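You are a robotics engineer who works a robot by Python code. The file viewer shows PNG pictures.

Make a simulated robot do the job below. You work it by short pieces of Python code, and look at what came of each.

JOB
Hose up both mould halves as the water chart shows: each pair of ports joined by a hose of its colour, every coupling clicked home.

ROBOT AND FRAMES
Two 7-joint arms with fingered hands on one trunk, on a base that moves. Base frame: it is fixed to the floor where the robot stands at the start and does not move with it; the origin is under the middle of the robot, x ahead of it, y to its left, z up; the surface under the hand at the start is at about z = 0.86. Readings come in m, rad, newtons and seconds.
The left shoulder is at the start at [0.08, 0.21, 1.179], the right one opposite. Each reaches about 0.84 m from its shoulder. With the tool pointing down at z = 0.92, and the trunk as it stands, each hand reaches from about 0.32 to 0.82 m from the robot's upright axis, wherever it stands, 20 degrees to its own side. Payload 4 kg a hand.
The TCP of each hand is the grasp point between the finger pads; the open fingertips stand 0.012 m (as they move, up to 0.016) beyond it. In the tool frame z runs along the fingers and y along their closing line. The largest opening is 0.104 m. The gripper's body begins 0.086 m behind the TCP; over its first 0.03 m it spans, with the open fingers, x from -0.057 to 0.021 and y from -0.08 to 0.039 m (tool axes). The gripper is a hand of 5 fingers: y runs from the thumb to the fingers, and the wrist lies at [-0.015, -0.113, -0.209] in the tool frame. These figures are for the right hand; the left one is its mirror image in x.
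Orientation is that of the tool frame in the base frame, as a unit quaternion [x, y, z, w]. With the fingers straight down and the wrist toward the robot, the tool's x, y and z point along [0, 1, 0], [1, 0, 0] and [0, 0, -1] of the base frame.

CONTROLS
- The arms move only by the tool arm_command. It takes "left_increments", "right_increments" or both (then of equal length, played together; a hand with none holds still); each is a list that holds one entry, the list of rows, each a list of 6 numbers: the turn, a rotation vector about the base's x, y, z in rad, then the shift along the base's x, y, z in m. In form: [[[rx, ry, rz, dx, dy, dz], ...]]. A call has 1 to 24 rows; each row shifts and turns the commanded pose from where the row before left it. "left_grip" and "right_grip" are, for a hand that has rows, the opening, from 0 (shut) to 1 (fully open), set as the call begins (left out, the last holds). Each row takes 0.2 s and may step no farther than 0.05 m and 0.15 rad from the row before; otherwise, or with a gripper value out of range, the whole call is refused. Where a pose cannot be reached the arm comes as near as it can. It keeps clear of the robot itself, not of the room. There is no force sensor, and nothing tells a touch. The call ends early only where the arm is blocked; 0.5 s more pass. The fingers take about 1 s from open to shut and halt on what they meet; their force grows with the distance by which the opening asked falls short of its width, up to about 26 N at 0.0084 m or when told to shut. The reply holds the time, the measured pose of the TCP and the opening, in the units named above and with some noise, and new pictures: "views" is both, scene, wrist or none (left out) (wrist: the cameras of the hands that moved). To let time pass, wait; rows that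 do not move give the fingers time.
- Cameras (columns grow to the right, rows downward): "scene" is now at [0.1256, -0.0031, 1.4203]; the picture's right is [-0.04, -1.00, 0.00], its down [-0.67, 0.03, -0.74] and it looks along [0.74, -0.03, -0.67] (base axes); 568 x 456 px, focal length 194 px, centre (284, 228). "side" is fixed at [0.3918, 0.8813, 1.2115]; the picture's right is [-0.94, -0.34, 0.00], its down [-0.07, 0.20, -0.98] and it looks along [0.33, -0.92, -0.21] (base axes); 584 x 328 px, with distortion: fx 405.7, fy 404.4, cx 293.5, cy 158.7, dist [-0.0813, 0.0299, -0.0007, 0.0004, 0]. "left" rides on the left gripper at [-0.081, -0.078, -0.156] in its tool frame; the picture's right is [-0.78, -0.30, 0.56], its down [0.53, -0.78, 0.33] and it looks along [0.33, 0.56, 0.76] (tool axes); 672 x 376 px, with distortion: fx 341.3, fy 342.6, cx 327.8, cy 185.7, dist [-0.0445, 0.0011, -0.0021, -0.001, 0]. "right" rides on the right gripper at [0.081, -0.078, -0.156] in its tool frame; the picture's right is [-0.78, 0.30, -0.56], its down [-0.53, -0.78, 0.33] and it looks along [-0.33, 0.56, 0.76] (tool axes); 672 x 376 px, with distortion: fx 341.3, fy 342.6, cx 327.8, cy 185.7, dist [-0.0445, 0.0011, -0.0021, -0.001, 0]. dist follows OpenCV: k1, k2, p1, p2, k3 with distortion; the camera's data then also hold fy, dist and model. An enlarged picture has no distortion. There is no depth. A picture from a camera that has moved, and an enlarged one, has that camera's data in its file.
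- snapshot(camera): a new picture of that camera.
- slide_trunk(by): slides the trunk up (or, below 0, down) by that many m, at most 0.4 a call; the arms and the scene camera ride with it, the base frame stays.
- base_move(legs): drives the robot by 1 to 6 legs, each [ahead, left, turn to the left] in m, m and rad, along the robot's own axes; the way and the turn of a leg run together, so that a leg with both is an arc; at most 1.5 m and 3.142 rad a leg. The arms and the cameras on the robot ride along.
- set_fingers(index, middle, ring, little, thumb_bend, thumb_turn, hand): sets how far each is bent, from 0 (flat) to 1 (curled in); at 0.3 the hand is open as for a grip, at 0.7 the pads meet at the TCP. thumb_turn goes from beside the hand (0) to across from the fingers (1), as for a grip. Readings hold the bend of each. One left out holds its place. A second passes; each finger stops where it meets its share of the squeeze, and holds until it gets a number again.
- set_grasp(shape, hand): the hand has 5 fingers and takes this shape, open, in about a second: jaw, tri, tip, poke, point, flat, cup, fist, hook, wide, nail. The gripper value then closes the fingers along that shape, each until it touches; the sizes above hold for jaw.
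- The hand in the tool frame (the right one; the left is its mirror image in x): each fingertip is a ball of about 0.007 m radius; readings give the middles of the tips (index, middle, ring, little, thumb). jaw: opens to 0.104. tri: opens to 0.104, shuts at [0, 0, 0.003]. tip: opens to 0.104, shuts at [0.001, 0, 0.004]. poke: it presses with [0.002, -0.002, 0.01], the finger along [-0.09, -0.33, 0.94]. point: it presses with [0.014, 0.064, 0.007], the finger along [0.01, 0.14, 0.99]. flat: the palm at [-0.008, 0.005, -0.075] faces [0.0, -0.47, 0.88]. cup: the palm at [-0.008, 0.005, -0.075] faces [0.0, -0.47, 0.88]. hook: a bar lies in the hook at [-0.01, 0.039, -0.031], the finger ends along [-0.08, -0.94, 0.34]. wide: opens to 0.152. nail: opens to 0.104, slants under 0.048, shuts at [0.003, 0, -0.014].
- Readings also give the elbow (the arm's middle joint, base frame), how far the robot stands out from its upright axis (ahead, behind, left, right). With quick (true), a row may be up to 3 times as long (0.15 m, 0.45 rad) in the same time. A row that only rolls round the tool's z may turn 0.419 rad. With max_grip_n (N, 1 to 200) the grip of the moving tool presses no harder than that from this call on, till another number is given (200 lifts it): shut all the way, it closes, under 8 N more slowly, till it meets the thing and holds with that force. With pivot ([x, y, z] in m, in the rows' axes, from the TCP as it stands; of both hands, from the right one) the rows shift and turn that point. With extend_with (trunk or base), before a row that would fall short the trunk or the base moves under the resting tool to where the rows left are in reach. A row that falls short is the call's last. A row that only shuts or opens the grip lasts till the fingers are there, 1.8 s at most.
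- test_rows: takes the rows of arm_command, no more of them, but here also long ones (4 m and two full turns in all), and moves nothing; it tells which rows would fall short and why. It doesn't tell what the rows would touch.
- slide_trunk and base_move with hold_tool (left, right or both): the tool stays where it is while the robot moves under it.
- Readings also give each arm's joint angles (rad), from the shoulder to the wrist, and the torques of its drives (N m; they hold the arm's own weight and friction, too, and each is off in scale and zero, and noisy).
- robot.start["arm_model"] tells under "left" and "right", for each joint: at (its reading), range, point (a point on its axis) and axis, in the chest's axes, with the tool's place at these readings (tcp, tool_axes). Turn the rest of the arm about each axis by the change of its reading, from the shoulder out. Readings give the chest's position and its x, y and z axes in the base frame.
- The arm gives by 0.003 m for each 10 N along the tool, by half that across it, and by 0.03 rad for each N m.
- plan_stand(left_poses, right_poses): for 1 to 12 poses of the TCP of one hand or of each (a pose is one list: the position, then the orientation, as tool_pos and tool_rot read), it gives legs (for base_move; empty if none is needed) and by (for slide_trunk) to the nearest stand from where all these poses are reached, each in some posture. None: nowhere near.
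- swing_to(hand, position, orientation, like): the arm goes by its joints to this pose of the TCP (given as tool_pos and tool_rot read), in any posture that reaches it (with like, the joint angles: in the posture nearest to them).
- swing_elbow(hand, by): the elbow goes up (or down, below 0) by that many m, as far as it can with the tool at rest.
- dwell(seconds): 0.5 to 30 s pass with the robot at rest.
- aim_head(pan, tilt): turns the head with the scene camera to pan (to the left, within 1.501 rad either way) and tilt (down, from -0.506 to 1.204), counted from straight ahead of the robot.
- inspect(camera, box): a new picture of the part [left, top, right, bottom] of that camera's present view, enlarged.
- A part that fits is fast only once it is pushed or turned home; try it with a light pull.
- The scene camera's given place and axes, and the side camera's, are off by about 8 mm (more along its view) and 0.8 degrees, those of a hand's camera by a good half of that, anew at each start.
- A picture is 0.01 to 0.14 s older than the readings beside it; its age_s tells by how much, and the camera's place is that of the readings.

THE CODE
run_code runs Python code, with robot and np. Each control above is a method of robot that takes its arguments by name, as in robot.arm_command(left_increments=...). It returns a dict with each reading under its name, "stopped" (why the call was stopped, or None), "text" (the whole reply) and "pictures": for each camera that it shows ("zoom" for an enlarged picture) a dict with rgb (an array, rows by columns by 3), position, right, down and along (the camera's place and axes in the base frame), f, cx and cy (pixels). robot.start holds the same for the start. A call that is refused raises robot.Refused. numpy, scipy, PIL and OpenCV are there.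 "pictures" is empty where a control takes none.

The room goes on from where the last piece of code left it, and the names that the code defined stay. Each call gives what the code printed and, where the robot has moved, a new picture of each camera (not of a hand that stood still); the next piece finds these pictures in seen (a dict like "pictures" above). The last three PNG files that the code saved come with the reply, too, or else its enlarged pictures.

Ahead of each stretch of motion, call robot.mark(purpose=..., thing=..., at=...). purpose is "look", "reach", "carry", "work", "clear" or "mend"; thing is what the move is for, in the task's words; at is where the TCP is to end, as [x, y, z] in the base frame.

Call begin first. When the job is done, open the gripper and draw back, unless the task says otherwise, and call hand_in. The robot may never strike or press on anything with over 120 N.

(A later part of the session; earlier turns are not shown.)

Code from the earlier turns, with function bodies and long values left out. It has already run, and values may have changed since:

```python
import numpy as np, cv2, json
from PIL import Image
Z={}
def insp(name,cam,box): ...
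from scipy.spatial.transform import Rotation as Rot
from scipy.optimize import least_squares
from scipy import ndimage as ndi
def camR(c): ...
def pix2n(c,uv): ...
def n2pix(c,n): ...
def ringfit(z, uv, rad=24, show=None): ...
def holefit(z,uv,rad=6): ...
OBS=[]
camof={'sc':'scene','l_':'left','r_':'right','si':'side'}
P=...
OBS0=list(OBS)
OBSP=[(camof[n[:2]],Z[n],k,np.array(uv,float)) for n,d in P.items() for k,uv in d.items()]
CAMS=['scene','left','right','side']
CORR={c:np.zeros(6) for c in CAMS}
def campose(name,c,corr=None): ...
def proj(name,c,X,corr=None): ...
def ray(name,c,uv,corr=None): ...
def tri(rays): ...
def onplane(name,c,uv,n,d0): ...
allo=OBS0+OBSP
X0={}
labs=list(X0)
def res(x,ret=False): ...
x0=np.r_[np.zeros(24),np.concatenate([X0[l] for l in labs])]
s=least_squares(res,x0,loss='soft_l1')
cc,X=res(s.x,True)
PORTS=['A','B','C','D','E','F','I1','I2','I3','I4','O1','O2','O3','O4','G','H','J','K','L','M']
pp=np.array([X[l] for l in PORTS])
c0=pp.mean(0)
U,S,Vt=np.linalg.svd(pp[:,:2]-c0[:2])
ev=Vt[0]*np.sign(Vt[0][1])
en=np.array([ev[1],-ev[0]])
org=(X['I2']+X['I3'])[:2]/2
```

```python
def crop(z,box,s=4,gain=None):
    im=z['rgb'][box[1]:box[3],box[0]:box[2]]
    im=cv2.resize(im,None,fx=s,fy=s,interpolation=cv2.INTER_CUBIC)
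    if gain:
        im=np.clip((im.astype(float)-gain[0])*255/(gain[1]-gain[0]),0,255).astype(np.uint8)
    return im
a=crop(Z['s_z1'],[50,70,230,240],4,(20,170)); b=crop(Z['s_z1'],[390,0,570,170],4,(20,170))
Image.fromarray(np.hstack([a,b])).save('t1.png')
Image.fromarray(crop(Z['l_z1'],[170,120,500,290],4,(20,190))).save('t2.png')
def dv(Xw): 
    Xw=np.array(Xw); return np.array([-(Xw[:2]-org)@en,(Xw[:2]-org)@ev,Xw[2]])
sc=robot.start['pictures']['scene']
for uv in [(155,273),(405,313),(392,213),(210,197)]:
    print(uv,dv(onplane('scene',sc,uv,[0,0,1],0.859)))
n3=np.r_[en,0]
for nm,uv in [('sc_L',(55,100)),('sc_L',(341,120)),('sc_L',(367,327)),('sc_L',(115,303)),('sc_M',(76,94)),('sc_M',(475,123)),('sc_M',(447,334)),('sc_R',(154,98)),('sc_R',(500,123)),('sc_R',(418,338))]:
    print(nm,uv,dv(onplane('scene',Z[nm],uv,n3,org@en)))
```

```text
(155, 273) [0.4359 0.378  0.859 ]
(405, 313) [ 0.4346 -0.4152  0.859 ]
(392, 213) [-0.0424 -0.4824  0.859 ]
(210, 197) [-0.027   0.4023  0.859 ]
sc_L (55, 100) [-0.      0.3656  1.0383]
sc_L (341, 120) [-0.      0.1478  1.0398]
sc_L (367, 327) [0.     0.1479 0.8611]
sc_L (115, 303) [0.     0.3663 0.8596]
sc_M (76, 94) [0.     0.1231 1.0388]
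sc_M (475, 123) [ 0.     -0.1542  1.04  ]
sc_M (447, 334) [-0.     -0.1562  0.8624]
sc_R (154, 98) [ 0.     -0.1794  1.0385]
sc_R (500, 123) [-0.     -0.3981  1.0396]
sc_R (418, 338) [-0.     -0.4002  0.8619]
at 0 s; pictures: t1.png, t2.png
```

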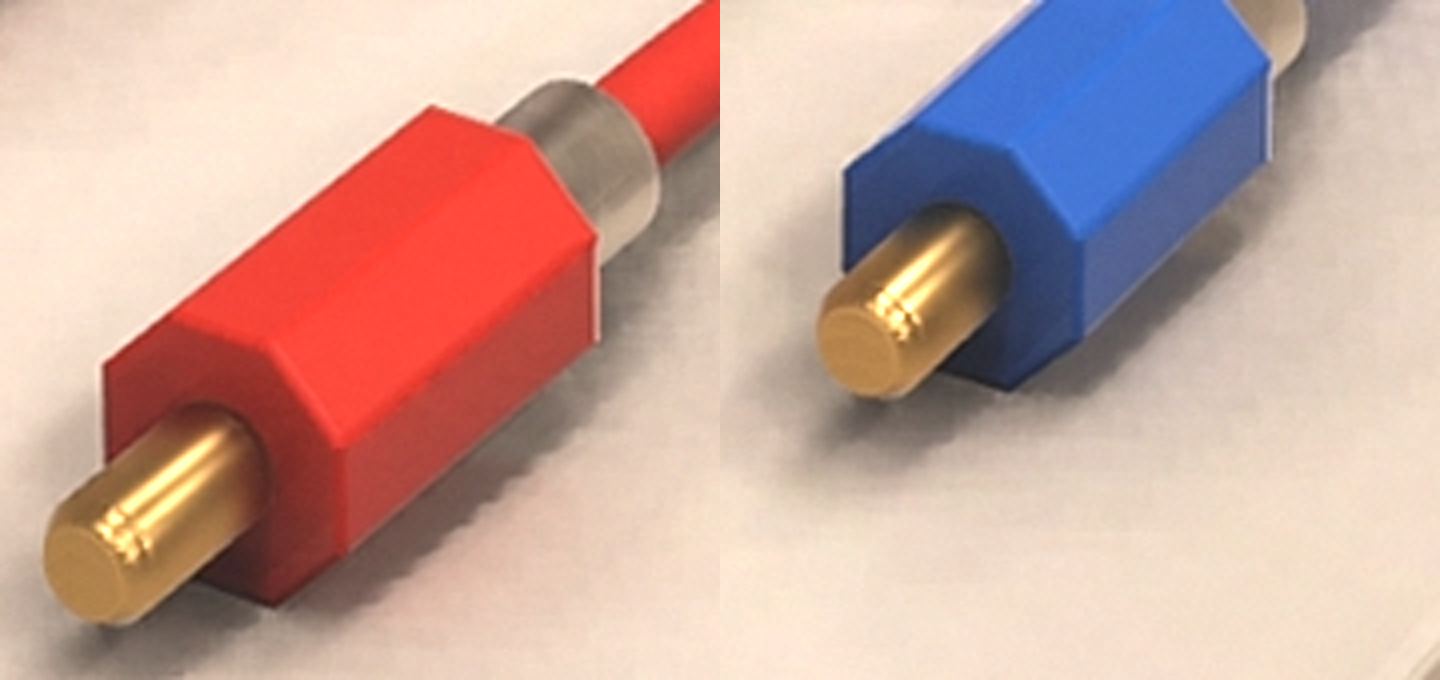

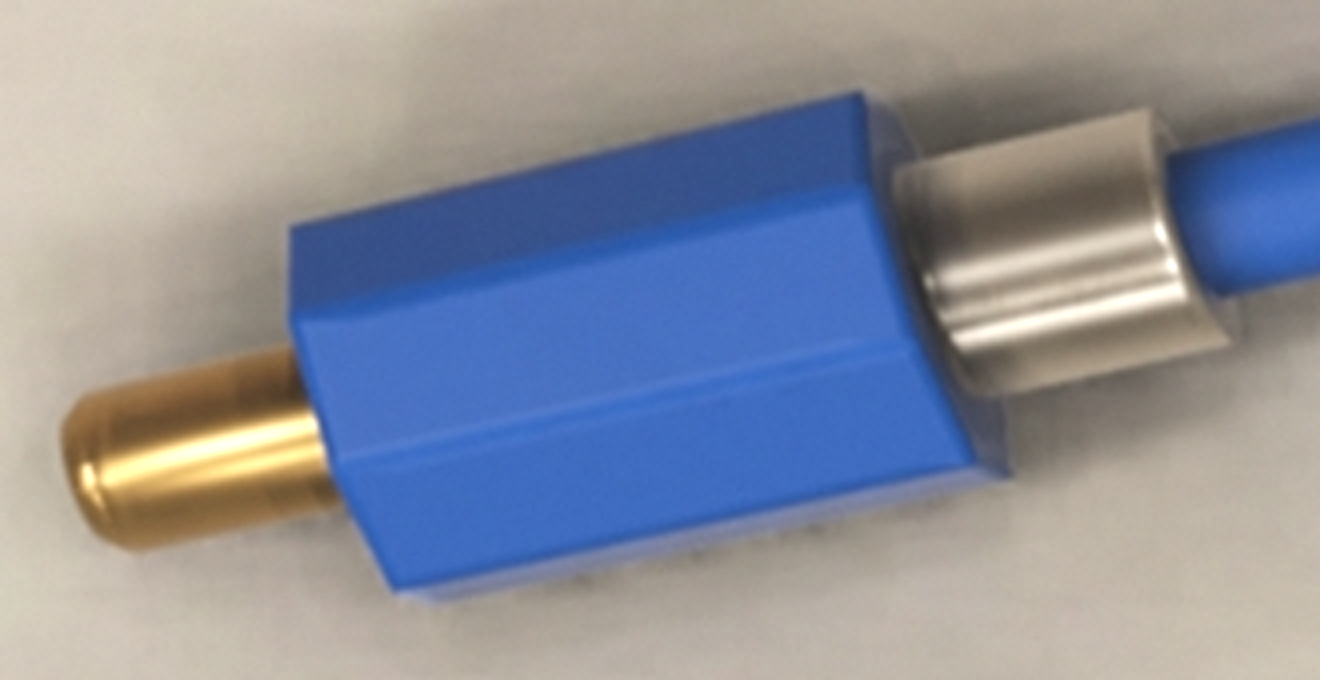

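```python
pts=np.array([(291,226),(294,320),(333,467),(393,590),(862,92),(868,185),(915,348),(975,465)],float)
pts=(pts+.5)/4-.5+[170,120]
def mdl(p):
    x,y,yaw,r,L=p; a=np.array([np.cos(yaw),np.sin(yaw),0]); s=np.array([np.sin(yaw),-np.cos(yaw),0]); up=np.array([0,0,1.]); k=r*np.tan(np.pi/8)
    c=np.array([x,y,0.8686]); o=[]
    for t in (L/2,-L/2):
        for (ss,uu) in [(r,k),(k,r),(-k,r),(-r,k)]: o.append(c+a*t+s*ss+up*uu)
    return np.array(o)
s=least_squares(lambda p:(proj('left',Z['l_z1'],mdl(p))-pts).ravel(),[.5456,.2812,1.35,.009,.03]); print(s.x,np.abs(s.fun).max())
a=np.array([np.cos(s.x[2]),np.sin(s.x[2]),0]);c=np.array([s.x[0],s.x[1],.8686])
for nm,uv in [('tip',(82,478)),('ferr',(1190,228))]:
    uv=(np.array(uv)+.5)/4-.5+[170,120]
    print(nm,(onplane('left',Z['l_z1'],uv,[0,0,1],.8686)-c)@a)
# arm model
AM=robot.start['arm_model']
class Arm:
    def __init__(s,h):
        m=AM[h]; s.at=np.array(m['at']); s.rg=np.array(m['range']); s.pt=np.array(m['point']); s.ax=np.array(m['axis']); s.ax/=np.linalg.norm(s.ax,axis=1)[:,None]
        s.tcp=np.array(m['tcp']); R=np.array(m['tool_axes']).T; U,_,Vt=np.linalg.svd(R); s.R=U@Vt
    def fk(s,q,full=False):
        R=np.eye(3); t=np.zeros(3); P=[];A=[]
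        for i in range(7):
            P.append(R@s.pt[i]+t); A.append(R@s.ax[i])
            w=s.ax[i]; th=q[i]-s.at[i]; K=np.array([[0,-w[2],w[1]],[w[2],0,-w[0]],[-w[1],w[0],0]])
            Ri=np.eye(3)+np.sin(th)*K+(1-np.cos(th))*K@K; ti=s.pt[i]-Ri@s.pt[i]
            t=R@ti+t; R=R@Ri
        p=R@s.tcp+t; Rt=R@s.R
        return (p,Rt,np.array(P),np.array(A)) if full else (p,Rt)
    def ik(s,p,R,q0,it=80,cent=0.05):
        q=np.array(q0,float); mid=s.rg.mean(1); hw=(s.rg[:,1]-s.rg[:,0])/2
        for k in range(it):
            pc,Rc,P,A=s.fk(q,True)
            e=np.r_[p-pc,0.3*Rot.from_matrix(R@Rc.T).as_rotvec()]
            J=np.vstack([np.cross(A,pc-P).T,0.3*A.T])
            Jp=J.T@np.linalg.inv(J@J.T+1e-4*np.eye(6))
            g=-((q-mid)/hw)**5*(cent*4 if k<it-15 else 0)
            dq=Jp@e+(np.eye(7)-Jp@J)@g
            n=np.abs(dq).max()
            if n>0.3: dq*=0.3/n
            q=np.clip(q+dq,s.rg[:,0],s.rg[:,1])
        pc,Rc=s.fk(q)
        return q,np.linalg.norm(p-pc)+0.3*np.linalg.norm(Rot.from_matrix(R@Rc.T).as_rotvec()),np.min(np.minimum(q-s.rg[:,0],s.rg[:,1]-q))
ARM={h:Arm(h) for h in('left','right')}
print(ARM['right'].fk(ARM['right'].at))
```

```text
[0.5451 0.2804 1.3461 0.0087 0.0277] 1.1841969683481466
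tip 0.028116517003131437
ferr -0.025745940240729882
(array([ 0.4876, -0.1514,  0.0794]), array([[ 0.0009,  1.    ,  0.006 ],
       [ 1.    , -0.0009,  0.0003],
       [ 0.0003,  0.006 , -1.    ]]))
at 0 s; pictures: none, as the robot has not moved
```

```python
UP=np.array([0,0,1.])
def toolR(h,a,th,roll=0.):
    # a: spigot direction; th: hand leans back from the spigot; roll>0: hand leans outward (to its finger side)
    a=np.array(a,float); a/=np.linalg.norm(a); up=UP-a*(a@UP); up/=np.linalg.norm(up)
    sg=1 if h=='right' else -1
    up=Rot.from_rotvec(a*roll*sg).apply(up)
    x=sg*(np.cos(th)*a+np.sin(th)*up); z=np.sin(th)*a-np.cos(th)*up
    return np.array([x,np.cross(z,x),z]).T
rng=np.random.default_rng(0)
def best(h,p,R,n=6):
    A=ARM[h]; b=None
    for k in range(n):
        q0=A.at if k==0 else np.r_[rng.uniform(-.5,1),rng.uniform(.5,1.8),rng.uniform(-1.5,.5),1.2,rng.uniform(-2,2),rng.uniform(-2,0),rng.uniform(-2,2)]
        q,e,m=A.ik(p,R,q0,it=60)
        if e<0.002 and q[5]<0.3 and (b is None or m>b[1]): b=(q,m)
    return b
import time; t=time.time()
th=np.radians(25)
for dz in (0,0.15):
  for nm,a in (('natural',[0,1,0]),('flipped',[0,-1,0]),('insert',[1,0,0])):
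    print(nm,'trunk',dz,' cols y=',np.arange(-.6,.41,.1).round(1))
    for x in (0.3,0.4,0.5,0.6,0.7):
        if nm=='insert' and x<0.5: continue
        row=[]
        for y in np.arange(-.6,.41,.1):
            b=best('right',np.array([x,y,(0.914 if nm=='insert' else 0.873)-1.1776-dz]),toolR('right',a,th),3)
            row.append('  -  ' if b is None else '%5.2f'%b[1])
        print(x,' '.join(row))
print(time.time()-t)
```

```text
natural trunk 0  cols y= [-0.6 -0.5 -0.4 -0.3 -0.2 -0.1 -0.   0.1  0.2  0.3  0.4]
0.3  0.24  0.10  0.00  0.21  0.19  0.11  0.22  0.47  0.49  0.50  0.71
0.4  0.44  0.38  0.32  0.33  0.40  0.39  0.47  0.64  0.63  0.74  0.55
0.5  0.15  0.61  0.60  0.63  0.70  0.73  0.80  0.82  0.84  0.84   -  
0.6   -    0.37  0.86  0.89  0.95  0.99  1.01  1.02  0.84  0.20   -  
0.7   -     -     -    0.59  0.80  0.86  0.78  0.54   -     -     -  
flipped trunk 0  cols y= [-0.6 -0.5 -0.4 -0.3 -0.2 -0.1 -0.   0.1  0.2  0.3  0.4]
0.3  0.42  0.40  0.22  0.23  0.22   -    0.18  0.07   -     -     -  
0.4  0.29  0.33  0.13  0.16  0.12  0.08   -     -     -     -     -  
0.5   -    0.14  0.12  0.06   -     -     -     -     -     -     -  
0.6   -     -     -     -     -     -     -     -     -     -     -  
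0.7   -     -     -     -     -     -     -     -     -     -     -  
insert trunk 0  cols y= [-0.6 -0.5 -0.4 -0.3 -0.2 -0.1 -0.   0.1  0.2  0.3  0.4]
0.5  0.63  0.77  0.21  0.73  0.03  0.52  0.35  0.05   -     -     -  
0.6  0.95  0.54  0.52  0.65  0.43  0.49  0.28   -     -     -     -  
0.7  0.11  0.61  0.59  0.44  0.58  0.41   -     -     -     -     -  
natural trunk 0.15  cols y= [-0.6 -0.5 -0.4 -0.3 -0.2 -0.1 -0.   0.1  0.2  0.3  0.4]
0.3  0.43  0.32  0.31  0.62  0.63  0.54  0.65  0.45  0.93  0.90  0.27
0.4   -    0.51  0.57  0.63  0.82  0.30  0.84  1.02  1.04  0.79   -  
0.5   -    0.50  0.72  0.65  0.96  0.94  1.13  1.20  0.92  0.36   -  
0.6   -     -    0.46  0.83  1.01  1.06  0.99  0.79  0.36   -     -  
0.7   -     -     -     -    0.30  0.39  0.26   -     -     -     -  
flipped trunk 0.15  cols y= [-0.6 -0.5 -0.4 -0.3 -0.2 -0.1 -0.   0.1  0.2  0.3  0.4]
0.3  0.62  0.51  0.05  0.31  0.32  0.30  0.26   -     -     -     -  
0.4  0.11  0.15  0.25  0.24  0.21   -     -     -     -     -     -  
0.5   -     -     -     -     -     -     -     -     -     -     -  
0.6   -     -     -     -     -     -     -     -     -     -     -  
0.7   -     -     -     -     -     -     -     -     -     -     -  
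insert trunk 0.15  cols y= [-0.6 -0.5 -0.4 -0.3 -0.2 -0.1 -0.   0.1  0.2  0.3  0.4]
0.5  0.87  1.04  0.73  0.53  0.46  0.58  0.47  0.18   -     -     -  
0.6  0.63  0.94  0.77  0.67  0.62  0.81  0.37   -     -     -     -  
0.7   -    0.08  0.42  0.47  0.32   -     -     -     -     -     -  
35.32517719268799
at 0 s; pictures: none, as the robot has not moved
```

```python
insp('sc_floor','scene',[60,240,470,456])
insp('sc_base','scene',[200,340,400,456])
for uv in [(222,343),(213,343),(338,367),(350,372),(110,319),(503,352)]:
    print(uv,dv(onplane('scene',sc,uv,[0,0,1],0.0)))
for uv in [(150,275),(35,262),(407,318),(515,335)]:
    print(uv,dv(onplane('scene',sc,uv,[0,0,1],0.86)))
for zz in (0.1,0.2,0.3,0.4,0.6):
    print(zz,onplane('scene',sc,(285,403),[0,0,1],zz),onplane('scene',sc,(230,452),[0,0,1],zz))
print(dv([0,0,0]))
print(robot.plan_stand.__doc__)
```

```text
sc_floor 1.39 times; it has an f, cx and cy of its own (456, 568, 3) 269.4 310.3 140.1
sc_base 2.84 times; it has an f, cx and cy of its own (456, 568, 3) 552.2 238.6 -191.5
(222, 343) [0.3856 0.362  0.    ]
(213, 343) [0.3959 0.4202 0.    ]
(338, 367) [ 0.3867 -0.3819  0.    ]
(350, 372) [ 0.3995 -0.4513  0.    ]
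(110, 319) [0.3793 1.217  0.    ]
(503, 352) [ 0.1257 -1.4057  0.    ]
(150, 275) [0.4465 0.3885 0.86  ]
(35, 262) [0.4684 0.833  0.86  ]
(407, 318) [ 0.449  -0.4163  0.86  ]
(515, 335) [ 0.447  -0.6806  0.86  ]
0.1 [ 0.2591 -0.0025  0.1   ] [0.1065 0.2482 0.1   ]
0.2 [ 0.2495 -0.0024  0.2   ] [0.1086 0.2292 0.2   ]
0.3 [ 0.24   -0.0024  0.3   ] [0.1107 0.2101 0.3   ]
0.4 [ 0.2305 -0.0023  0.4   ] [0.1128 0.1911 0.4   ]
0.6 [ 0.2114 -0.0022  0.6   ] [0.1169 0.153  0.6   ]
[ 0.8654 -0.1498  0.    ]
None
at 0 s; pictures: sc_floor.png, sc_base.png
```

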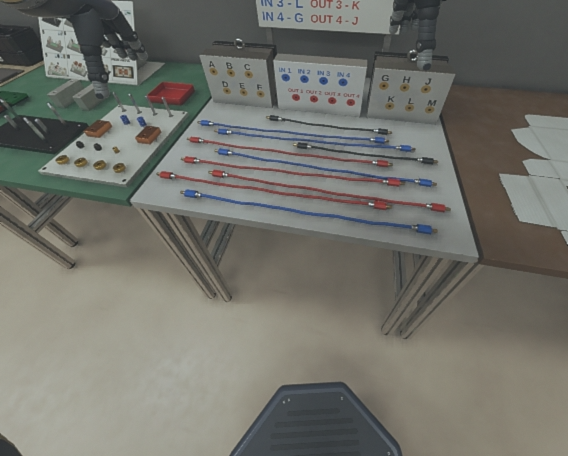

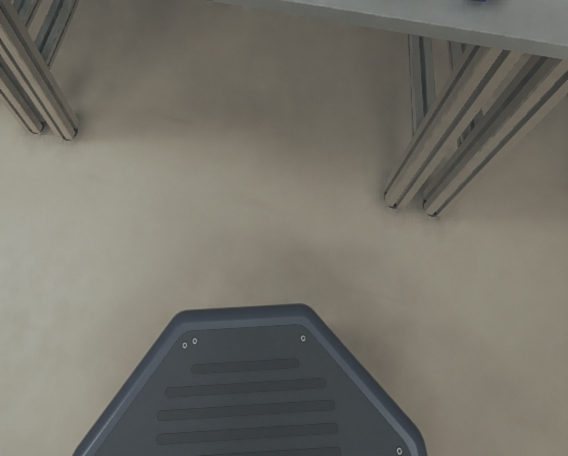

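```python
EN=np.r_[en,0]; EV=np.r_[ev,0]; ORG=np.r_[org,0]; HEAD=np.arctan2(en[1],en[0])
def W(d,v,z): return ORG-d*EN+v*EV+np.array([0,0,z])
ST=dict(robot.start)
def upd(r):
    global ST
    ST={**ST,**{k:v for k,v in r.items() if k!='pictures'}}
    if r.get('stopped'): print('STOPPED:',r['stopped'])
    return r
def pose(h): return np.array(ST[h+'_tool_pos']),Rot.from_quat(ST[h+'_tool_rot']).as_matrix()
def base_to(D,v,turn=0.):
    x,y,hd=ST['robot x, y, heading']; t=W(D,v,0)[:2]-[x,y]; dh=HEAD+turn-hd
    c,s=np.cos(hd),np.sin(hd); l=np.array([c*t[0]+s*t[1],-s*t[0]+c*t[1]])
    if abs(dh)>1e-6:
        V=np.array([[np.sin(dh),-(1-np.cos(dh))],[1-np.cos(dh),np.sin(dh)]])/dh; l=np.linalg.solve(V,l)
    r=upd(robot.base_move(legs=[[float(l[0]),float(l[1]),float(dh)]]))
    x,y,hd=ST['robot x, y, heading']; print('base at',dv([x,y,0])[:2],'turn',round(hd-HEAD,4))
    return r
robot.mark(purpose='reach',thing='left coupling of the far blue hose',at=[float(t) for t in W(.127,.334,.875)])
r=upd(robot.set_grasp(shape='tri',hand='right'))
print(r['text'])
r=base_to(0.705,0.33)
print(r['text'])
```

```text
time_s: 0.9
left_tool_pos: [0.5246, 0.2768, 1.2108]
left_tool_rot: [0.708, 0.707, 0.0, 0.0]
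left_grip_width: 0.1036
left_shape: jaw
left_bend: [0.3, 0.3, 0.3, 0.3, 0.3, 0.97]
left_fingertips: [[-0.0063, 0.058, 0.0025], [0.0112, 0.0583, 0.0037], [0.0284, 0.0604, -0.0005], [0.0432, 0.0572, -0.0188], [0.0, -0.0588, 0.0017]]
left_joint angles: [0.707, 1.59, -0.567, 1.484, 1.009, -2.014, 0.41]
left_joint torques: [1.06, 16.42, 3.19, 0.88, -0.44, 0.85, 0.07]
left_elbow: [0.3029, 0.4104, 1.1656]
right_tool_pos: [0.4944, -0.1513, 1.256]
right_tool_rot: [0.708, 0.706, 0.0, 0.0]
right_grip_width: 0.1019
right_shape: tri
right_bend: [0.31, 0.3, 0.92, 0.92, 0.3, 0.97]
right_fingertips: [[0.008, 0.0579, 0.0028], [-0.009, 0.0592, 0.0048], [-0.0257, -0.0077, -0.0491], [-0.0356, -0.0081, -0.0546], [-0.0005, -0.0591, 0.0019]]
right_joint angles: [0.546, 1.874, -0.752, 1.484, 1.239, -2.016, 0.806]
right_joint torques: [0.6, 14.73, 4.67, -0.95, -0.66, 0.76, 0.04]
right_elbow: [0.3215, -0.3746, 1.2546]
trunk travel left (down, up): [-0.554, 0.286]
robot x, y, heading: [-0.0006, 0.0017, -0.002]
stands out: [0.601, 0.27, 0.488, 0.449]
chest position: [0.0037, 0.0012, 1.1776]
chest axes: [[1.0, 0.0, -0.0029], [0.0, 1.0, -0.0003], [0.0029, 0.0003, 1.0]]
head pan, tilt: [-0.038, 0.731]
base at [0.7061 0.3236] turn 0.0053
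time_s: 4.0
left_tool_pos: [0.8234, 0.5872, 1.2127]
left_tool_rot: [0.778, 0.628, 0.0, 0.0]
left_grip_width: 0.1036
left_shape: jaw
left_bend: [0.3, 0.3, 0.3, 0.3, 0.3, 0.97]
left_fingertips: [[-0.0063, 0.058, 0.0025], [0.0112, 0.0583, 0.0037], [0.0284, 0.0604, -0.0005], [0.0432, 0.0572, -0.0188], [0.0, -0.0588, 0.0017]]
left_joint angles: [0.707, 1.59, -0.567, 1.485, 1.009, -2.016, 0.412]
left_joint torques: [0.85, 15.92, 3.05, 0.27, -0.6, 0.92, 0.04]
left_elbow: [0.6357, 0.7688, 1.1673]
right_tool_pos: [0.7051, 0.1758, 1.2561]
right_tool_rot: [0.778, 0.628, 0.0, 0.0]
right_grip_width: 0.1019
right_shape: tri
right_bend: [0.31, 0.3, 0.95, 0.96, 0.3, 0.97]
right_fingertips: [[0.008, 0.0579, 0.0028], [-0.009, 0.0592, 0.0048], [-0.0244, -0.0068, -0.0551], [-0.0354, -0.0083, -0.0622], [0.0002, -0.0599, 0.0017]]
right_joint angles: [0.546, 1.874, -0.752, 1.485, 1.239, -2.018, 0.806]
right_joint torques: [0.28, 15.0, 4.21, -1.16, -0.7, 0.81, 0.04]
right_elbow: [0.4908, -0.0031, 1.2548]
trunk travel left (down, up): [-0.554, 0.286]
robot x, y, heading: [0.2568, 0.4285, -0.21]
stands out: [0.599, 0.27, 0.487, 0.451]
chest position: [0.2572, 0.4256, 1.1789]
chest axes: [[0.9777, -0.2101, -0.002], [0.2101, 0.9777, 0.0011], [0.0017, -0.0015, 1.0]]
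head pan, tilt: [-0.038, 0.731]
at 4 s; pictures: scene, right, left, side
```

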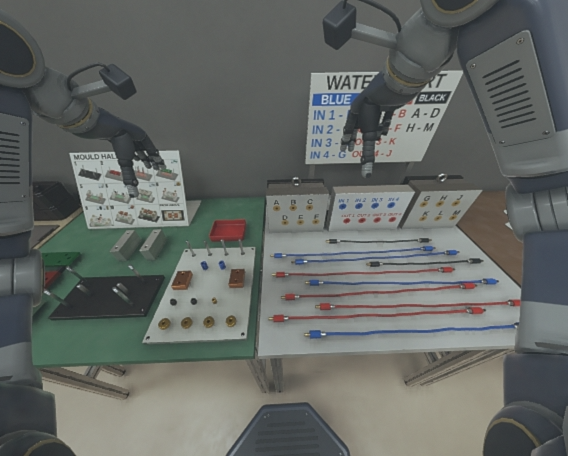

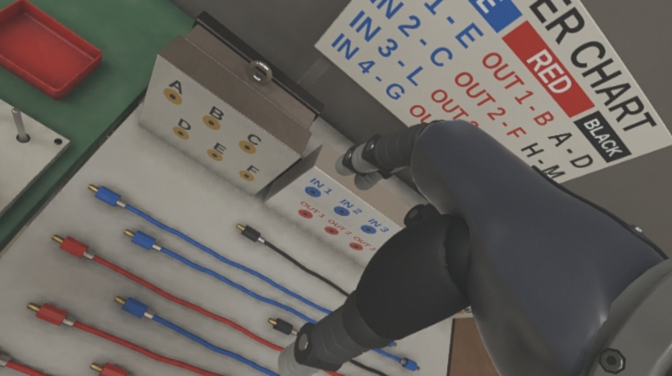

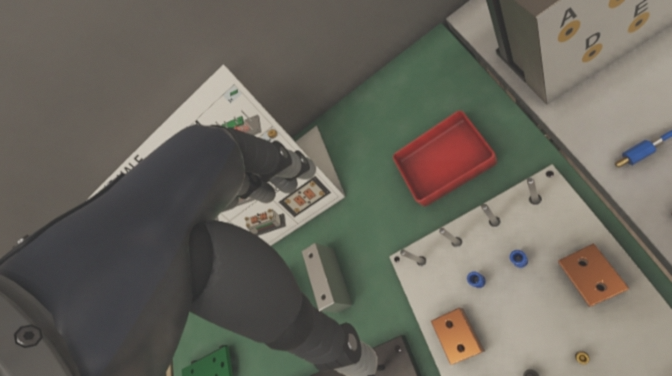

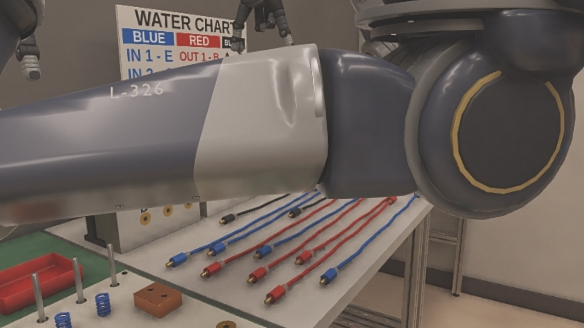

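```python
PV=dict(A=.3338,B=.2735,C=.2131,D=.3035,E=.2431,F=.1828,I1=.0905,I2=.0302,I3=-.0302,I4=-.0905,O1=.0602,O2=-.0002,O3=-.0606,O4=-.1209,G=-.2133,H=-.2738,J=-.3342,K=-.2437,L=-.3043,M=-.3648)
LOW=set('D E F O1 O2 O3 O4 K L M'.split())
PZ={k:(0.914 if k in LOW else 0.9844) for k in PV}
OFF=np.zeros(3)   # present world offset of the scene as seen from the robot
def PW(k): return W(0,PV[k],PZ[k])+OFF
def sample(z,uv):
    uv=uv.astype(np.float32)
    return cv2.remap(z['rgb'].astype(np.float32),uv[...,0],uv[...,1],cv2.INTER_CUBIC,borderValue=(-1000,-1000,-1000))
def colscore(p,kind):
    r,g,b=p[...,0],p[...,1],p[...,2]; s=r+g+b+15
    if kind=='I': return (b-r)/s
    if kind=='O': return (r-(g+b)/2)/s
    return ((r+g)/2-b)/s
def findport(name,z,k,search=0.012,R0=0.014,dbg=False):
    Xp=PW(k); kind=k[0] if k[0] in 'IO' else 'Y'
    res_=0.0004; n=int((R0+search+0.004)/res_); g=np.arange(-n,n+1)*res_
    aa,bb=np.meshgrid(g,g)
    pts=Xp+aa[...,None]*EV+bb[...,None]*UP
    p,Rc=campose(name,z)
    if ((Xp-p)@Rc)[2]<0.05: return None
    uv=proj(name,z,pts.reshape(-1,3)).reshape(2*n+1,2*n+1,2)
    H_,W_=z['rgb'].shape[:2]
    c=uv[n,n]
    if not(0<c[0]<W_ and 0<c[1]<H_): return None
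    im=sample(z,uv); sc_=colscore(im,kind); sc_[im[...,0]<-100]=0
    m=int((R0+0.004)/res_); gg=np.arange(-m,m+1)*res_; rr=np.hypot(*np.meshgrid(gg,gg))
    T=((rr<R0)&(rr>0.005)).astype(np.float32)
    cr=cv2.matchTemplate(sc_.astype(np.float32),T,cv2.TM_CCOEFF_NORMED)
    j,i=np.unravel_index(cr.argmax(),cr.shape)
    if cr.max()<0.55: return None
    c0=np.array([(i+m-n)*res_,(j+m-n)*res_])
    for it in range(2):
        ang=np.linspace(0,2*np.pi,72,endpoint=False); rad=np.arange(0.008,0.020,0.0001)
        q=c0+rad[None,:,None]*np.stack([np.cos(ang),np.sin(ang)],1)[:,None,:]
        pts=Xp+q[...,:1]*EV+q[...,1:]*UP
        uv=proj(name,z,pts.reshape(-1,3)).reshape(len(ang),len(rad),2)
        im=sample(z,uv); s_=ndi.gaussian_filter1d(colscore(im,kind),3,axis=1)
        ok=(im[...,0]>-1).all(1)
        if ok.sum()<30: return None
        hi=np.median(s_[ok,:25]); lo=np.median(s_[ok,-25:]); mid=(hi+lo)/2
        gi=np.median(im[ok,-25:].sum(2))
        E=[]
        for a in np.where(ok)[0]:
            if abs(s_[a,:25].mean()-hi)>0.35*(hi-lo) or abs(s_[a,-30:].mean()-lo)>0.3*(hi-lo): continue
            w=np.where((s_[a,:-1]>=mid)&(s_[a,1:]<mid))[0]
            if len(w)!=1: continue
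            w=w[0]; t=(s_[a,w]-mid)/(s_[a,w]-s_[a,w+1]); r_=rad[w]+t*0.0001
            E.append(c0+r_*np.array([np.cos(ang[a]),np.sin(ang[a])]))
        if len(E)<30: return None
        E=np.array(E)
        def f(x):
            d=E-x[:2]; an=np.arctan2(d[:,1],d[:,0])
            return np.r_[(np.linalg.norm(d,axis=1)-x[2]-x[3]*np.cos(2*an)-x[4]*np.sin(2*an))/0.0001,x[3:]/0.0002,(x[2]-R0)/0.0003]
        s=least_squares(f,np.r_[c0,R0,0,0],loss='soft_l1',x_scale=1e-3); c0=s.x[:2]
    Xf=Xp+c0[0]*EV+c0[1]*UP
    return dict(uv=proj(name,z,Xf)[0],off=c0,R=s.x[2],n=len(E),rms=np.sqrt(np.mean(s.fun**2))*0.1,cc=cr.max())
SIZE={'scene':(568,456),'side':(584,328),'left':(672,376),'right':(672,376)}
def snap(cam): return robot.snapshot(camera=cam)['pictures'][cam]
def zoomat(cam,Xw,zoom,full=None,save=None):
    full=snap(cam) if full is None else full
    u,v=proj(cam,full,Xw)[0]; w,h=SIZE[cam]; bw,bh=w/zoom/2,h/zoom/2
    u=np.clip(u,bw,w-bw); v=np.clip(v,bh,h-bh)
    z=robot.inspect(camera=cam,box=[int(round(u-bw)),int(round(v-bh)),int(round(u+bw)),int(round(v+bh))])['pictures']['zoom']
    if save: Image.fromarray(z['rgb']).save(save+'.png')
    return z
def seeports(cam,groups,zoom,search=0.012,verbose=True):
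    full=snap(cam); out=[]
    for g in groups:
        z=zoomat(cam,np.mean([PW(k) for k in g],0),zoom,full)
        for k in g:
            f=findport(cam,z,k,search)
            if f is not None:
                out.append((cam,{a:b for a,b in z.items() if a!='rgb'},k,f['uv']))
                if verbose: print(cam,k,(f['off']*1000).round(2),round(f['R']*1000,2),f['n'],round(f['rms'],2))
    return out
GL=['A','B','C','D','E','F'];GM=['I1','I2','I3','I4','O1','O2','O3','O4'];GR=['G','H','J','K','L','M']
S1=seeports('scene',[GL,GM,GR],6)+seeports('right',[GL,GM],3)+seeports('left',[GL],3.5)
Image.fromarray(zoomat('right',W(.13,.27,.869),3)['rgb']).save('t1.png')
```

```text
scene A [-2.96  1.15] 13.47 72 0.05
scene B [-2.98  1.13] 13.48 72 0.06
scene C [-2.85  1.11] 13.47 72 0.05
scene D [-2.92  0.99] 13.44 72 0.06
scene E [-2.86  0.99] 13.43 72 0.05
scene F [-2.88  0.97] 13.44 72 0.06
scene I1 [-2.92  1.18] 13.42 71 0.05
scene I2 [-3.01  1.2 ] 13.44 71 0.05
scene I3 [-3.01  1.24] 13.42 70 0.05
scene I4 [-3.12  1.23] 13.42 71 0.04
scene O1 [-3.03  1.06] 13.3 72 0.06
scene O2 [-3.05  1.09] 13.31 72 0.06
scene O3 [-3.08  1.06] 13.38 72 0.05
scene O4 [-3.26  1.08] 13.38 72 0.05
scene G [-3.3   1.26] 13.49 72 0.05
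scene H [-3.36  1.29] 13.44 72 0.04
scene J [-3.49  1.26] 13.44 72 0.05
scene K [-3.55  1.01] 13.45 72 0.05
scene L [-3.52  0.98] 13.5 72 0.05
scene M [-3.57  1.06] 13.44 72 0.04
right A [-4.98 -0.62] 13.52 72 0.05
right B [-4.88 -0.56] 13.51 72 0.04
right C [-4.72 -0.5 ] 13.51 72 0.04
right D [-5.01 -1.05] 13.51 72 0.04
right E [-4.89 -1.01] 13.5 72 0.05
right F [-4.93 -0.97] 13.51 72 0.05
right I1 [-4.62 -0.08] 13.41 71 0.06
right I2 [-4.72 -0.01] 13.39 71 0.05
right I3 [-4.71  0.12] 13.38 71 0.05
right O1 [-5.01 -0.52] 13.41 72 0.05
right O2 [-5.07 -0.46] 13.38 72 0.05
right O3 [-5.18 -0.4 ] 13.37 72 0.05
left A [-2.86 -0.8 ] 13.55 72 0.04
left D [-3.05 -0.88] 13.53 72 0.04
left E [-3.52 -1.14] 13.58 72 0.04
at 4 s; pictures: t1.png
```

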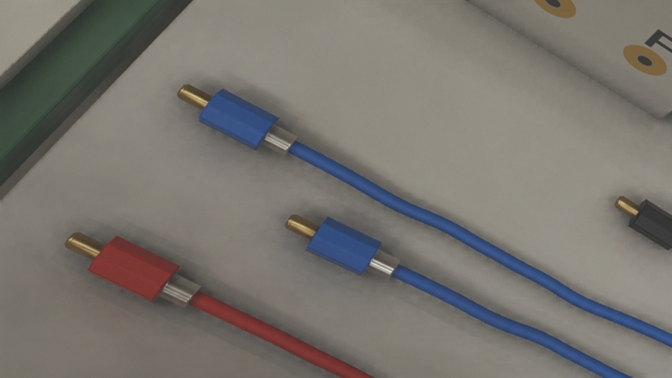

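```python
from scipy.spatial.transform import Slerp
from scipy.interpolate import CubicSpline, PchipInterpolator
def mkrows(p0,R0,wps,vmax=0.045,wmax=0.135,slow_end=True):
    # wps: list of (p,R); smooth path through them
    Ps=np.array([p0]+[w[0] for w in wps]); Rs=Rot.from_matrix([R0]+[w[1] for w in wps])
    seg=np.array([max(np.linalg.norm(Ps[i+1]-Ps[i])/vmax,(Rs[i+1]*Rs[i].inv()).magnitude()/wmax,1e-3) for i in range(len(wps))])
    t=np.r_[0,np.cumsum(seg)]
    f=PchipInterpolator(t,Ps) if len(wps)>1 else (lambda s:Ps[0]+np.outer(np.asarray(s)/t[-1],Ps[1]-Ps[0]))
    sl=Slerp(t,Rs)
    tt=np.linspace(0,t[-1],400); pp=f(tt); rr=sl(tt)
    ds=np.maximum(np.linalg.norm(np.diff(pp,axis=0),axis=1)/vmax,(rr[1:]*rr[:-1].inv()).magnitude()/wmax)
    S=np.r_[0,np.cumsum(ds)]+np.arange(400)*1e-9
    if S[-1]>2.5 and slow_end:
        n=int(np.ceil(S[-1]-1.1)); w=np.r_[0.65,np.ones(n),0.45]
    else: w=np.ones(max(1,int(np.ceil(S[-1]))))
    s=np.r_[0,np.cumsum(w)]/w.sum()*S[-1]; ti=np.clip(np.interp(s,S,tt),0,t[-1])
    pp=f(ti); rr=sl(ti)
    return np.c_[(rr[1:]*rr[:-1].inv()).as_rotvec(),np.diff(pp,axis=0)]
CMD={}
def cmdpose(h): return CMD.get(h) or pose(h)
def play(h,rows,grip=None,test=False,**kw):
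    rows=np.array(rows,float)
    if test:
        r=robot.test_rows(**{h+'_increments':[rows[:24].tolist()]}); print(len(rows),r['text']); return r
    p,R=cmdpose(h)
    for i in range(0,len(rows),24):
        a={h+'_increments':[rows[i:i+24].tolist()]}
        if grip is not None and i==0: a[h+'_grip']=float(grip)
        r=upd(robot.arm_command(**a,**kw))
        for w in rows[i:i+24]: p=p+w[3:]; R=Rot.from_rotvec(w[:3]).as_matrix()@R
        if r.get('stopped'): CMD.pop(h,None); print(r['text']); return r
    CMD[h]=(p,R); pm,Rm=pose(h)
    print(h,len(rows),'rows; t',ST['time_s'],'dvz',dv(pm),'err mm',((pm-p)@np.array([EN,EV,UP]).T*1000).round(1),'rot mrad',(Rot.from_matrix(Rm@R.T).as_rotvec()*1000).round(0),'w',ST[h+'_grip_width'],'q',ST[h+'_joint angles'])
    return r
def go(h,wps,grip=None,test=False,vmax=0.045,wmax=0.135,**kw):
    p,R=cmdpose(h); return play(h,mkrows(p,R,wps,vmax,wmax),grip,test,**kw)
def mark(purpose,thing,at): robot.mark(purpose=purpose,thing=thing,at=[round(float(t),4) for t in at])
def adir(deg): return np.cos(np.radians(deg))*EN+np.sin(np.radians(deg))*EV   # 0 = toward the faces, 90 = left
TH=np.radians(32)
Rg=toolR('right',adir(87.3),TH); pg=W(.127,.330,.872)
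ph=pg-Rg[:,2]*0.07
mark('reach','left coupling of the far blue hose',pg)
r=upd(robot.set_grasp(shape='tip',hand='right')); print(ST['right_fingertips'],ST['right_bend'])
go('right',[(ph,Rg)],test=True)
```

```text
[[0.0014, 0.0564, 0.003], [-0.009, -0.0047, -0.0462], [-0.0244, -0.0068, -0.0551], [-0.0354, -0.0083, -0.0622], [0.0002, -0.0599, 0.0017]] [0.31, 0.92, 0.95, 0.96, 0.3, 0.97]
9 every row is in reach
right fingertips at the last pose, as now bent (base frame): [[0.868, 0.262, 0.929], [0.801, 0.244, 0.965], [0.793, 0.228, 0.964], [0.789, 0.215, 0.964], [0.755, 0.291, 0.929]]
at 5 s; pictures: scene, side
```

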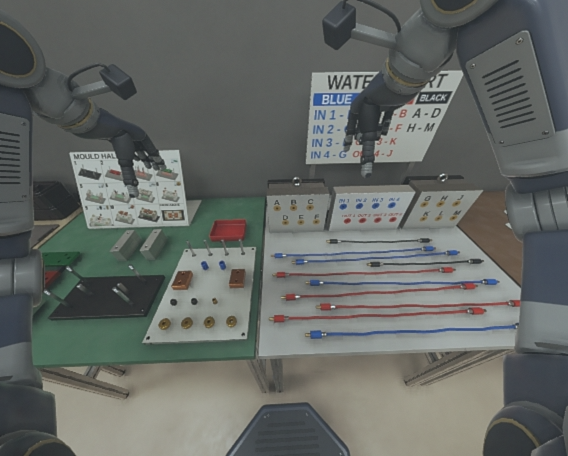

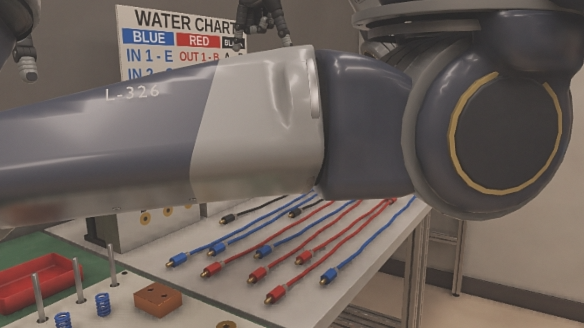

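```python
r=go('right',[(ph,Rg)],grip=0.30)
print(ST['right_fingertips'],ST['right_bend'],ST['trunk travel left (down, up)'])
S2=seeports('right',[['A','B','D','E'],['C','F']],2.2)
zz=zoomat('right',W(.127,.332,.869),4.5,save='t1')
```

```text
right 9 rows; t 7.9 dvz [0.13   0.2941 0.9276] err mm [-1.3  1.2 -3.8] rot mrad [-1.  1.  0.] w 0.0318 q [0.634, 1.028, -1.323, 1.604, 0.78, -1.005, 1.124]
[[0.0009, 0.0232, 0.0044], [-0.0087, -0.0046, -0.0465], [-0.0252, -0.0076, -0.0554], [-0.0354, -0.0083, -0.0622], [0.0, -0.0242, 0.0029]] [0.57, 0.93, 0.95, 0.96, 0.57, 1.0] [-0.554, 0.286]
right A [-3.91  1.67] 13.5 55 0.04
right B [-3.47  2.07] 13.49 72 0.04
right D [-3.9   2.18] 13.5 72 0.04
right C [-2.97  2.32] 13.52 72 0.04
right F [-3.27  2.92] 13.42 42 0.35
at 8 s; pictures: scene, right, side, t1.png
```

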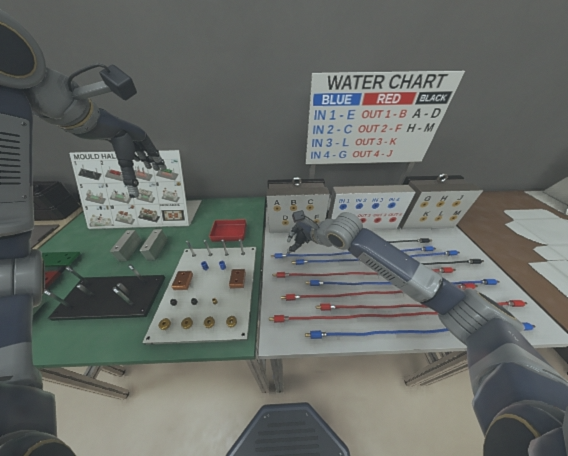

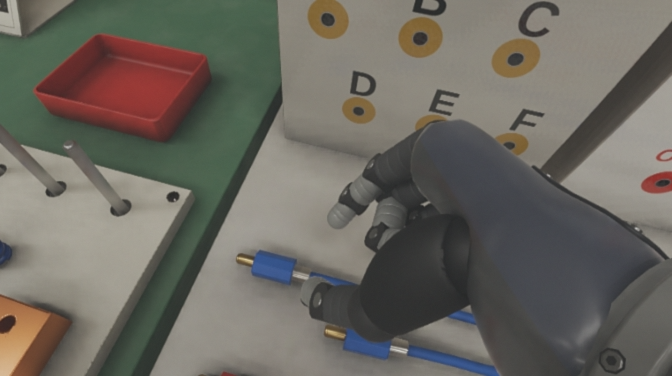

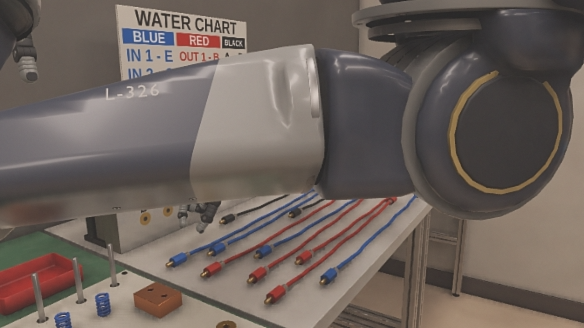

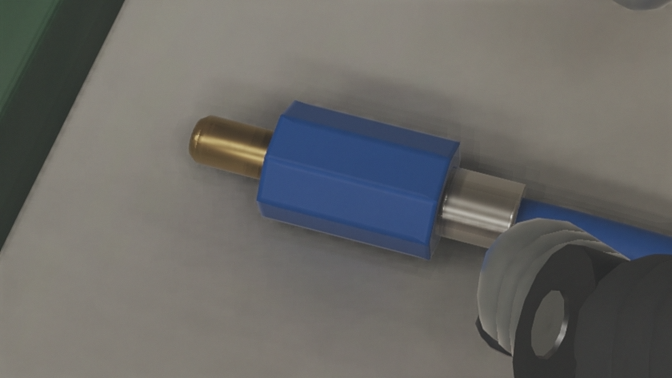

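```python
K_=1/1.006
PV0=dict(A=.332,B=.272,C=.212,D=.302,E=.242,F=.182,I1=.09,I2=.03,I3=-.03,I4=-.09,O1=.06,O2=0,O3=-.06,O4=-.12,G=-.212,H=-.272,J=-.332,K=-.242,L=-.302,M=-.362)
DATA=[]  # (stand id, obs)
for o in OBS0: DATA.append((0,(o[0],{a:b for a,b in o[1].items() if a!='rgb'},o[2],o[3]),0.5))
for o in S1+[o for o in S2 if o[2]!='F']: DATA.append((1,o,0.3))
def BA(verbose=True,apply=True):
    global EN,EV,ORG,en,ev,org,PV,PZ,HEAD,OFF
    stands=sorted(set(d[0] for d in DATA if d[1][0]!='side'))
    grp={}; G=[]
    for s_,o,w in DATA:
        key=(o[0],s_,tuple(np.round(o[1]['position'],3)))
        G.append(grp.setdefault(key,len(grp)))
    keys=list(grp); ng=len(keys); ns=len(stands)
    pre=[]
    for gi,key in enumerate(keys):
        ds=[d for d,g in zip(DATA,G) if g==gi]
        pre.append((key[0],key[1],np.array([d[1][1]['position'] for d in ds]),np.array([camR(d[1][1]) for d in ds]),
          np.array([pix2n(d[1][1],d[1][3])[0] for d in ds]),np.array([d[1][1]['f']/d[2] for d in ds]),
          np.array([PV0[d[1][2]] for d in ds]),np.array([0. if d[1][2] in LOW else 0.07 for d in ds])))
    def f(x):
        ox,oy,oz,yaw,sc_,gap=x[:6]; cc={c:x[6+6*i:12+6*i] for i,c in enumerate(CAMS)}
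        so=x[30:30+3*ns].reshape(ns,3); go_=x[30+3*ns:].reshape(ng,6)
        e_v=np.array([-np.sin(yaw),np.cos(yaw),0]); r=[]
        for gi,(cam,s_,pos,Rc,n,w,pv,pz) in enumerate(pre):
            Xw=np.array([ox,oy,oz])+np.outer((pv+gap*np.sign(pv)*(np.abs(pv)>.15))*sc_,e_v)+np.outer(pz*sc_,UP)
            if cam!='side': Xw=Xw+so[stands.index(s_)]
            c=cc[cam]+go_[gi]
            q=np.einsum('ni,nij->nj',Xw-pos,Rc)-c[3:]; q=q@Rot.from_rotvec(c[:3]).as_matrix()
            r.append(((q[:,:2]/q[:,2:]-n)*w[:,None]).ravel())
        for c in CAMS:
            k=1 if c in('scene','side') else .55
            r+= [cc[c][:3]/(0.008*k),cc[c][3:]/(np.array([.005,.005,.008])*k)]
        r+=[[(sc_-1)/0.002,gap/0.002],(so/np.array([.001,.001,.0003])).ravel(),(go_/np.array([.001]*3+[.0003]*3)).ravel()]
        return np.concatenate(r)
    x0=np.r_[ORG[:2],0.914,HEAD,1,0,np.concatenate([CORR[c] for c in CAMS]),np.zeros(3*ns+6*ng)]
    s=least_squares(f,x0,loss='soft_l1',x_scale=1e-3); x=s.x
    cov=np.linalg.inv(s.jac.T@s.jac); sd=np.sqrt(np.diag(cov))
    if verbose:
        print('rms',np.sqrt(np.mean(s.fun**2)).round(2),'scene',x[:6],'sd',sd[:6])
        for i,c in enumerate(CAMS): print(c,(x[6+6*i:12+6*i]*1000).round(1),'sd',(sd[6+6*i:12+6*i]*1000).round(1))
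        print('stands',(x[30:30+3*ns].reshape(ns,3)*1000).round(1).tolist())
        if verbose>1:
            for k,g in zip(keys,x[30+3*ns:].reshape(ng,6)): print(k[:2],(g*1000).round(1))
    if apply:
        for i,c in enumerate(CAMS): CORR[c]=x[6+6*i:12+6*i].copy()
        HEAD=x[3]; en=np.array([np.cos(HEAD),np.sin(HEAD)]); ev=np.array([-en[1],en[0]]); org=x[:2].copy()
        EN=np.r_[en,0];EV=np.r_[ev,0];ORG=np.r_[org,0]
        PV={k:(v+x[5]*np.sign(v)*(abs(v)>.15))*x[4] for k,v in PV0.items()}; PZ={k:x[2]+(0 if k in LOW else 0.07*x[4]) for k in PV0}
        OFF=x[30+3*(ns-1):30+3*ns].copy()
    return x
x=BA(2)
# coupling model: local axis +x toward the spigot
BR,BL=0.009,0.028
def plug_parts(p,R):
    an=np.pi/8+np.arange(8)*np.pi/4; rr=BR/np.cos(np.pi/8)
    body=np.array([[t,rr*np.cos(a),rr*np.sin(a)] for t in(BL/2,-BL/2) for a in an])
    an=np.arange(48)*np.pi/24
    sp=np.array([[t,r_*np.cos(a),r_*np.sin(a)] for t,r_ in((BL/2,SR_),(BL/2+SL_-.0012,SR_),(BL/2+SL_-.0003,SR_-.0005),(BL/2+SL_,SR_-.001)) for a in an])
    fe=np.array([[t,.006*np.cos(a),.006*np.sin(a)] for t in(-BL/2,-BL/2-.012) for a in an])
    return [x_@R.T+p for x_ in(body,sp,fe)]
SR_,SL_=0.004,0.014
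def plugR(a,roll=0.):
    a=np.array(a,float);a/=np.linalg.norm(a); y=np.cross(UP,a);y/=np.linalg.norm(y)
    return np.array([a,y,np.cross(a,y)]).T@Rot.from_rotvec([roll,0,0]).as_matrix()
def hulls(name,z,p,R):
    out=[]
    for P_ in plug_parts(p,R):
        uv=proj(name,z,P_); idx=cv2.convexHull(uv.astype(np.float32),returnPoints=False).ravel(); out.append((P_,uv,idx))
    return out
def drawplug(name,z,p,R,im=None,col=(0,255,0)):
    im=z['rgb'].copy() if im is None else im
    for P_,uv,idx in hulls(name,z,p,R):
        cv2.polylines(im,[np.round(uv[idx]*16).astype(np.int32)],True,col,1,cv2.LINE_AA,4)
    return im
def plugscore(p,kind):
    r,g,b=p[...,0],p[...,1],p[...,2]; s=r+g+b+15
    if kind=='blue': return np.clip((b-r)/s,-0.03,1)
    if kind=='red': return np.clip((r-g)/s-(g-b)/s*1.5,0,1)
    if kind=='black': return -np.log(s)*0.3
    return np.clip((r-b)/s,0,1)
def edgepts(name,z,p,R,kind,rng_):
    H=hulls(name,z,p,R); out=[]
    pc,Rc=campose(name,z); pxm=z['f']/((p-pc)@Rc)[2]
    for part,kd in((0,kind),(1,'brass')):
        P_,uv,idx=H[part]; cen=uv[idx].mean(0)
        others=[H[j][1][H[j][2]].astype(np.float32) for j in range(3) if j!=part]
        L=(P_-p)@R; acc=0
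        for i in range(len(idx)):
            a,b=idx[i],idx[(i+1)%len(idx)]; ln=np.linalg.norm(uv[b]-uv[a])
            if ln<1e-6: continue
            step=max(2.0,0.0006*pxm); ts=np.arange(step-acc,ln,step); acc=(acc+ln)%step
            n=np.array([uv[b][1]-uv[a][1],uv[a][0]-uv[b][0]])/ln
            if n@(uv[a]-cen)<0: n=-n
            for t in ts/ln:
                q=uv[a]+t*(uv[b]-uv[a])
                if any(cv2.pointPolygonTest(o,(float(q[0]),float(q[1])),True)>-0.0005*pxm for o in others): continue
                out.append((L[a]+t*(L[b]-L[a]),q,n,kd))
    N=max(3.,rng_*pxm); ss=np.arange(-N-3,N+3.01,0.5); res=[]
    if not out: return res,pxm
    uvs=np.array([o[1] for o in out])[:,None,:]+ss[None,:,None]*np.array([o[2] for o in out])[:,None,:]
    im=sample(z,uvs)
    for o,pr in zip(out,im):
        if pr.min()<-50: continue
        s_=plugscore(pr,o[3]); g=-ndi.gaussian_filter1d(s_,2.5,order=1)
        gl=np.linalg.norm(ndi.gaussian_filter1d(pr,2.0,order=1,axis=0),axis=1)
        sc_=g*np.exp(-0.5*(ss/(N*1.0))**2); sc_[:6]=0; sc_[-6:]=0
        j=sc_.argmax()
        if g[j]<0.006 or j<7 or j>len(ss)-8: continue
        j2=j-3+np.argmax(gl[j-3:j+4]); 
        if abs(j2-j)<3: j=j2; g=gl
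        d=(g[j-1]-g[j+1])/(2*(g[j-1]-2*g[j]+g[j+1])-1e-12); d=np.clip(d,-1,1)
        res.append((o[0],o[1]+(ss[j]+d*0.5)*o[2],o[2],o[3]))
    return res,pxm
def fitplug(views,p,R,kind,sig,ranges=(0.004,0.002,0.001,0.0006),save=None):
    # sig: prior sd of [rot about plug axes (3), shift along plug axes (3)]
    p0,R0=p.copy(),R.copy(); x=np.zeros(6); sig=np.array(sig,float)
    get=lambda x:(p0+R0@x[3:],R0@Rot.from_rotvec(x[:3]).as_matrix())
    for rg in ranges:
        p,R=get(x); E=[edgepts(n,z,p,R,kind,rg) for n,z in views]
        A=[(n,z,np.array([e[0] for e in es]),np.array([e[1] for e in es]),np.array([e[2] for e in es]),pxm) for (n,z),(es,pxm) in zip(views,E) if len(es)>5]
        def f(x):
            p,R=get(x); r=[]
            for n,z,L,q,nn,pxm in A:
                e=((proj(n,z,L@R.T+p)-q)*nn).sum(1)/max(0.6,rg*pxm*0.12)
                r.append(np.sign(e)*np.sqrt(np.log1p(e*e))*0.5)
            return np.concatenate(r+[x/sig])
        s=least_squares(f,x,x_scale=np.minimum(sig,[.02]*3+[.001]*3)); x=s.x
    p,R=get(x); ims=[]; info=[]
    for n,z,L,q,nn,pxm in A:
        e=((proj(n,z,L@R.T+p)-q)*nn).sum(1); info.append((n,len(e),int((np.abs(e)<1.0).sum()),round(float(np.median(np.abs(e))),2)))
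        im=drawplug(n,z,p,R)
        for qq in q: cv2.circle(im,(int(round(qq[0])),int(round(qq[1]))),1,(255,0,255),-1)
        ims.append(im)
    if save and ims:
        h=max(i.shape[0] for i in ims); Image.fromarray(np.hstack([np.pad(i,((0,h-i.shape[0]),(0,0),(0,0))) for i in ims])).save(save+'.png')
    sd=np.sqrt(np.diag(np.linalg.inv(s.jac.T@s.jac)))
    a=R[:,0]; print('plug',dv(p),'yaw',round(np.degrees(np.arctan2(a@EV,a@EN)),1),'pitch',round(np.degrees(np.arcsin(a[2])),1),'x',(x*1000).round(1),'sd',(sd*1000).round(1),info)
    return p,R
p1,R1=fitplug([('right',zz)],W(.127,.331,.869),plugR(adir(87.3)),'blue',[.05,.02,.1,.005,.005,.003],save='t1')
zs=zoomat('scene',p1,6); zd=zoomat('side',p1,6)
p2,R2=fitplug([('right',zz),('scene',zs),('side',zd)],p1,R1,'blue',[.05,.02,.1,.005,.005,.003],save='t2')
```

```text
rms 0.34 scene [ 0.8745 -0.0383  0.9167 -0.2185  1.0001 -0.0001] sd [0.0026 0.0017 0.0015 0.0022 0.0016 0.0001]
scene [-5.2 -5.7  7.8 -1.6  1.8 12.2] sd [1.6 1.8 1.7 1.8 1.9 2.4]
left [-1.4  2.8  1.6  4.1 -2.3 -6.1] sd [2.4 1.6 2.  1.4 2.1 2.1]
right [ 6.6  4.5  3.1 -1.9 -0.1 -2.2] sd [1.8 1.4 1.8 1.4 1.9 2.1]
side [-3.5  3.7  7.   0.4 -0.3 -2.9] sd [2.3 2.9 3.3 3.2 2.8 2.5]
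stands [[-0.4, 0.6, 0.3], [0.3, -0.6, -0.3]]
('scene', 0) [ 0.1 -0.3  0.  -0.  -0.  -0. ]
('left', 0) [-0.2  0.1  0.1 -0.   0.1 -0. ]
('right', 0) [-1.   0.4 -0.7  0.   0.1  0.4]
('side', 0) [-0.   0.1  0.1  0.  -0.  -0. ]
('scene', 1) [-0.2  0.2  0.1  0.   0.   0. ]
('right', 1) [ 0.9  0.2  0.2  0.  -0.1 -0.4]
('left', 1) [ 0.1  0.   0.   0.  -0.1 -0. ]
('right', 1) [ 0.2 -0.4  0.6 -0.   0.  -0. ]
plug [0.1216 0.3332 0.8613] yaw 91.2 pitch 0.9 x [-65.3 -17.3  67.7   2.4  -5.3  -7.7] sd [24.8  9.6  3.4  0.2  0.2  0.7] [('right', 172, 144, 0.14)]
plug [0.1248 0.3307 0.8704] yaw 90.8 pitch -0.5 x [-173.8   23.8   -3.4   -2.2    2.7    9.3] sd [7.3 5.1 2.3 0.1 0.  0.1] [('right', 162, 130, 0.27), ('scene', 86, 38, 1.12), ('side', 143, 91, 0.52)]
at 8 s; pictures: t1.png, t2.png
```

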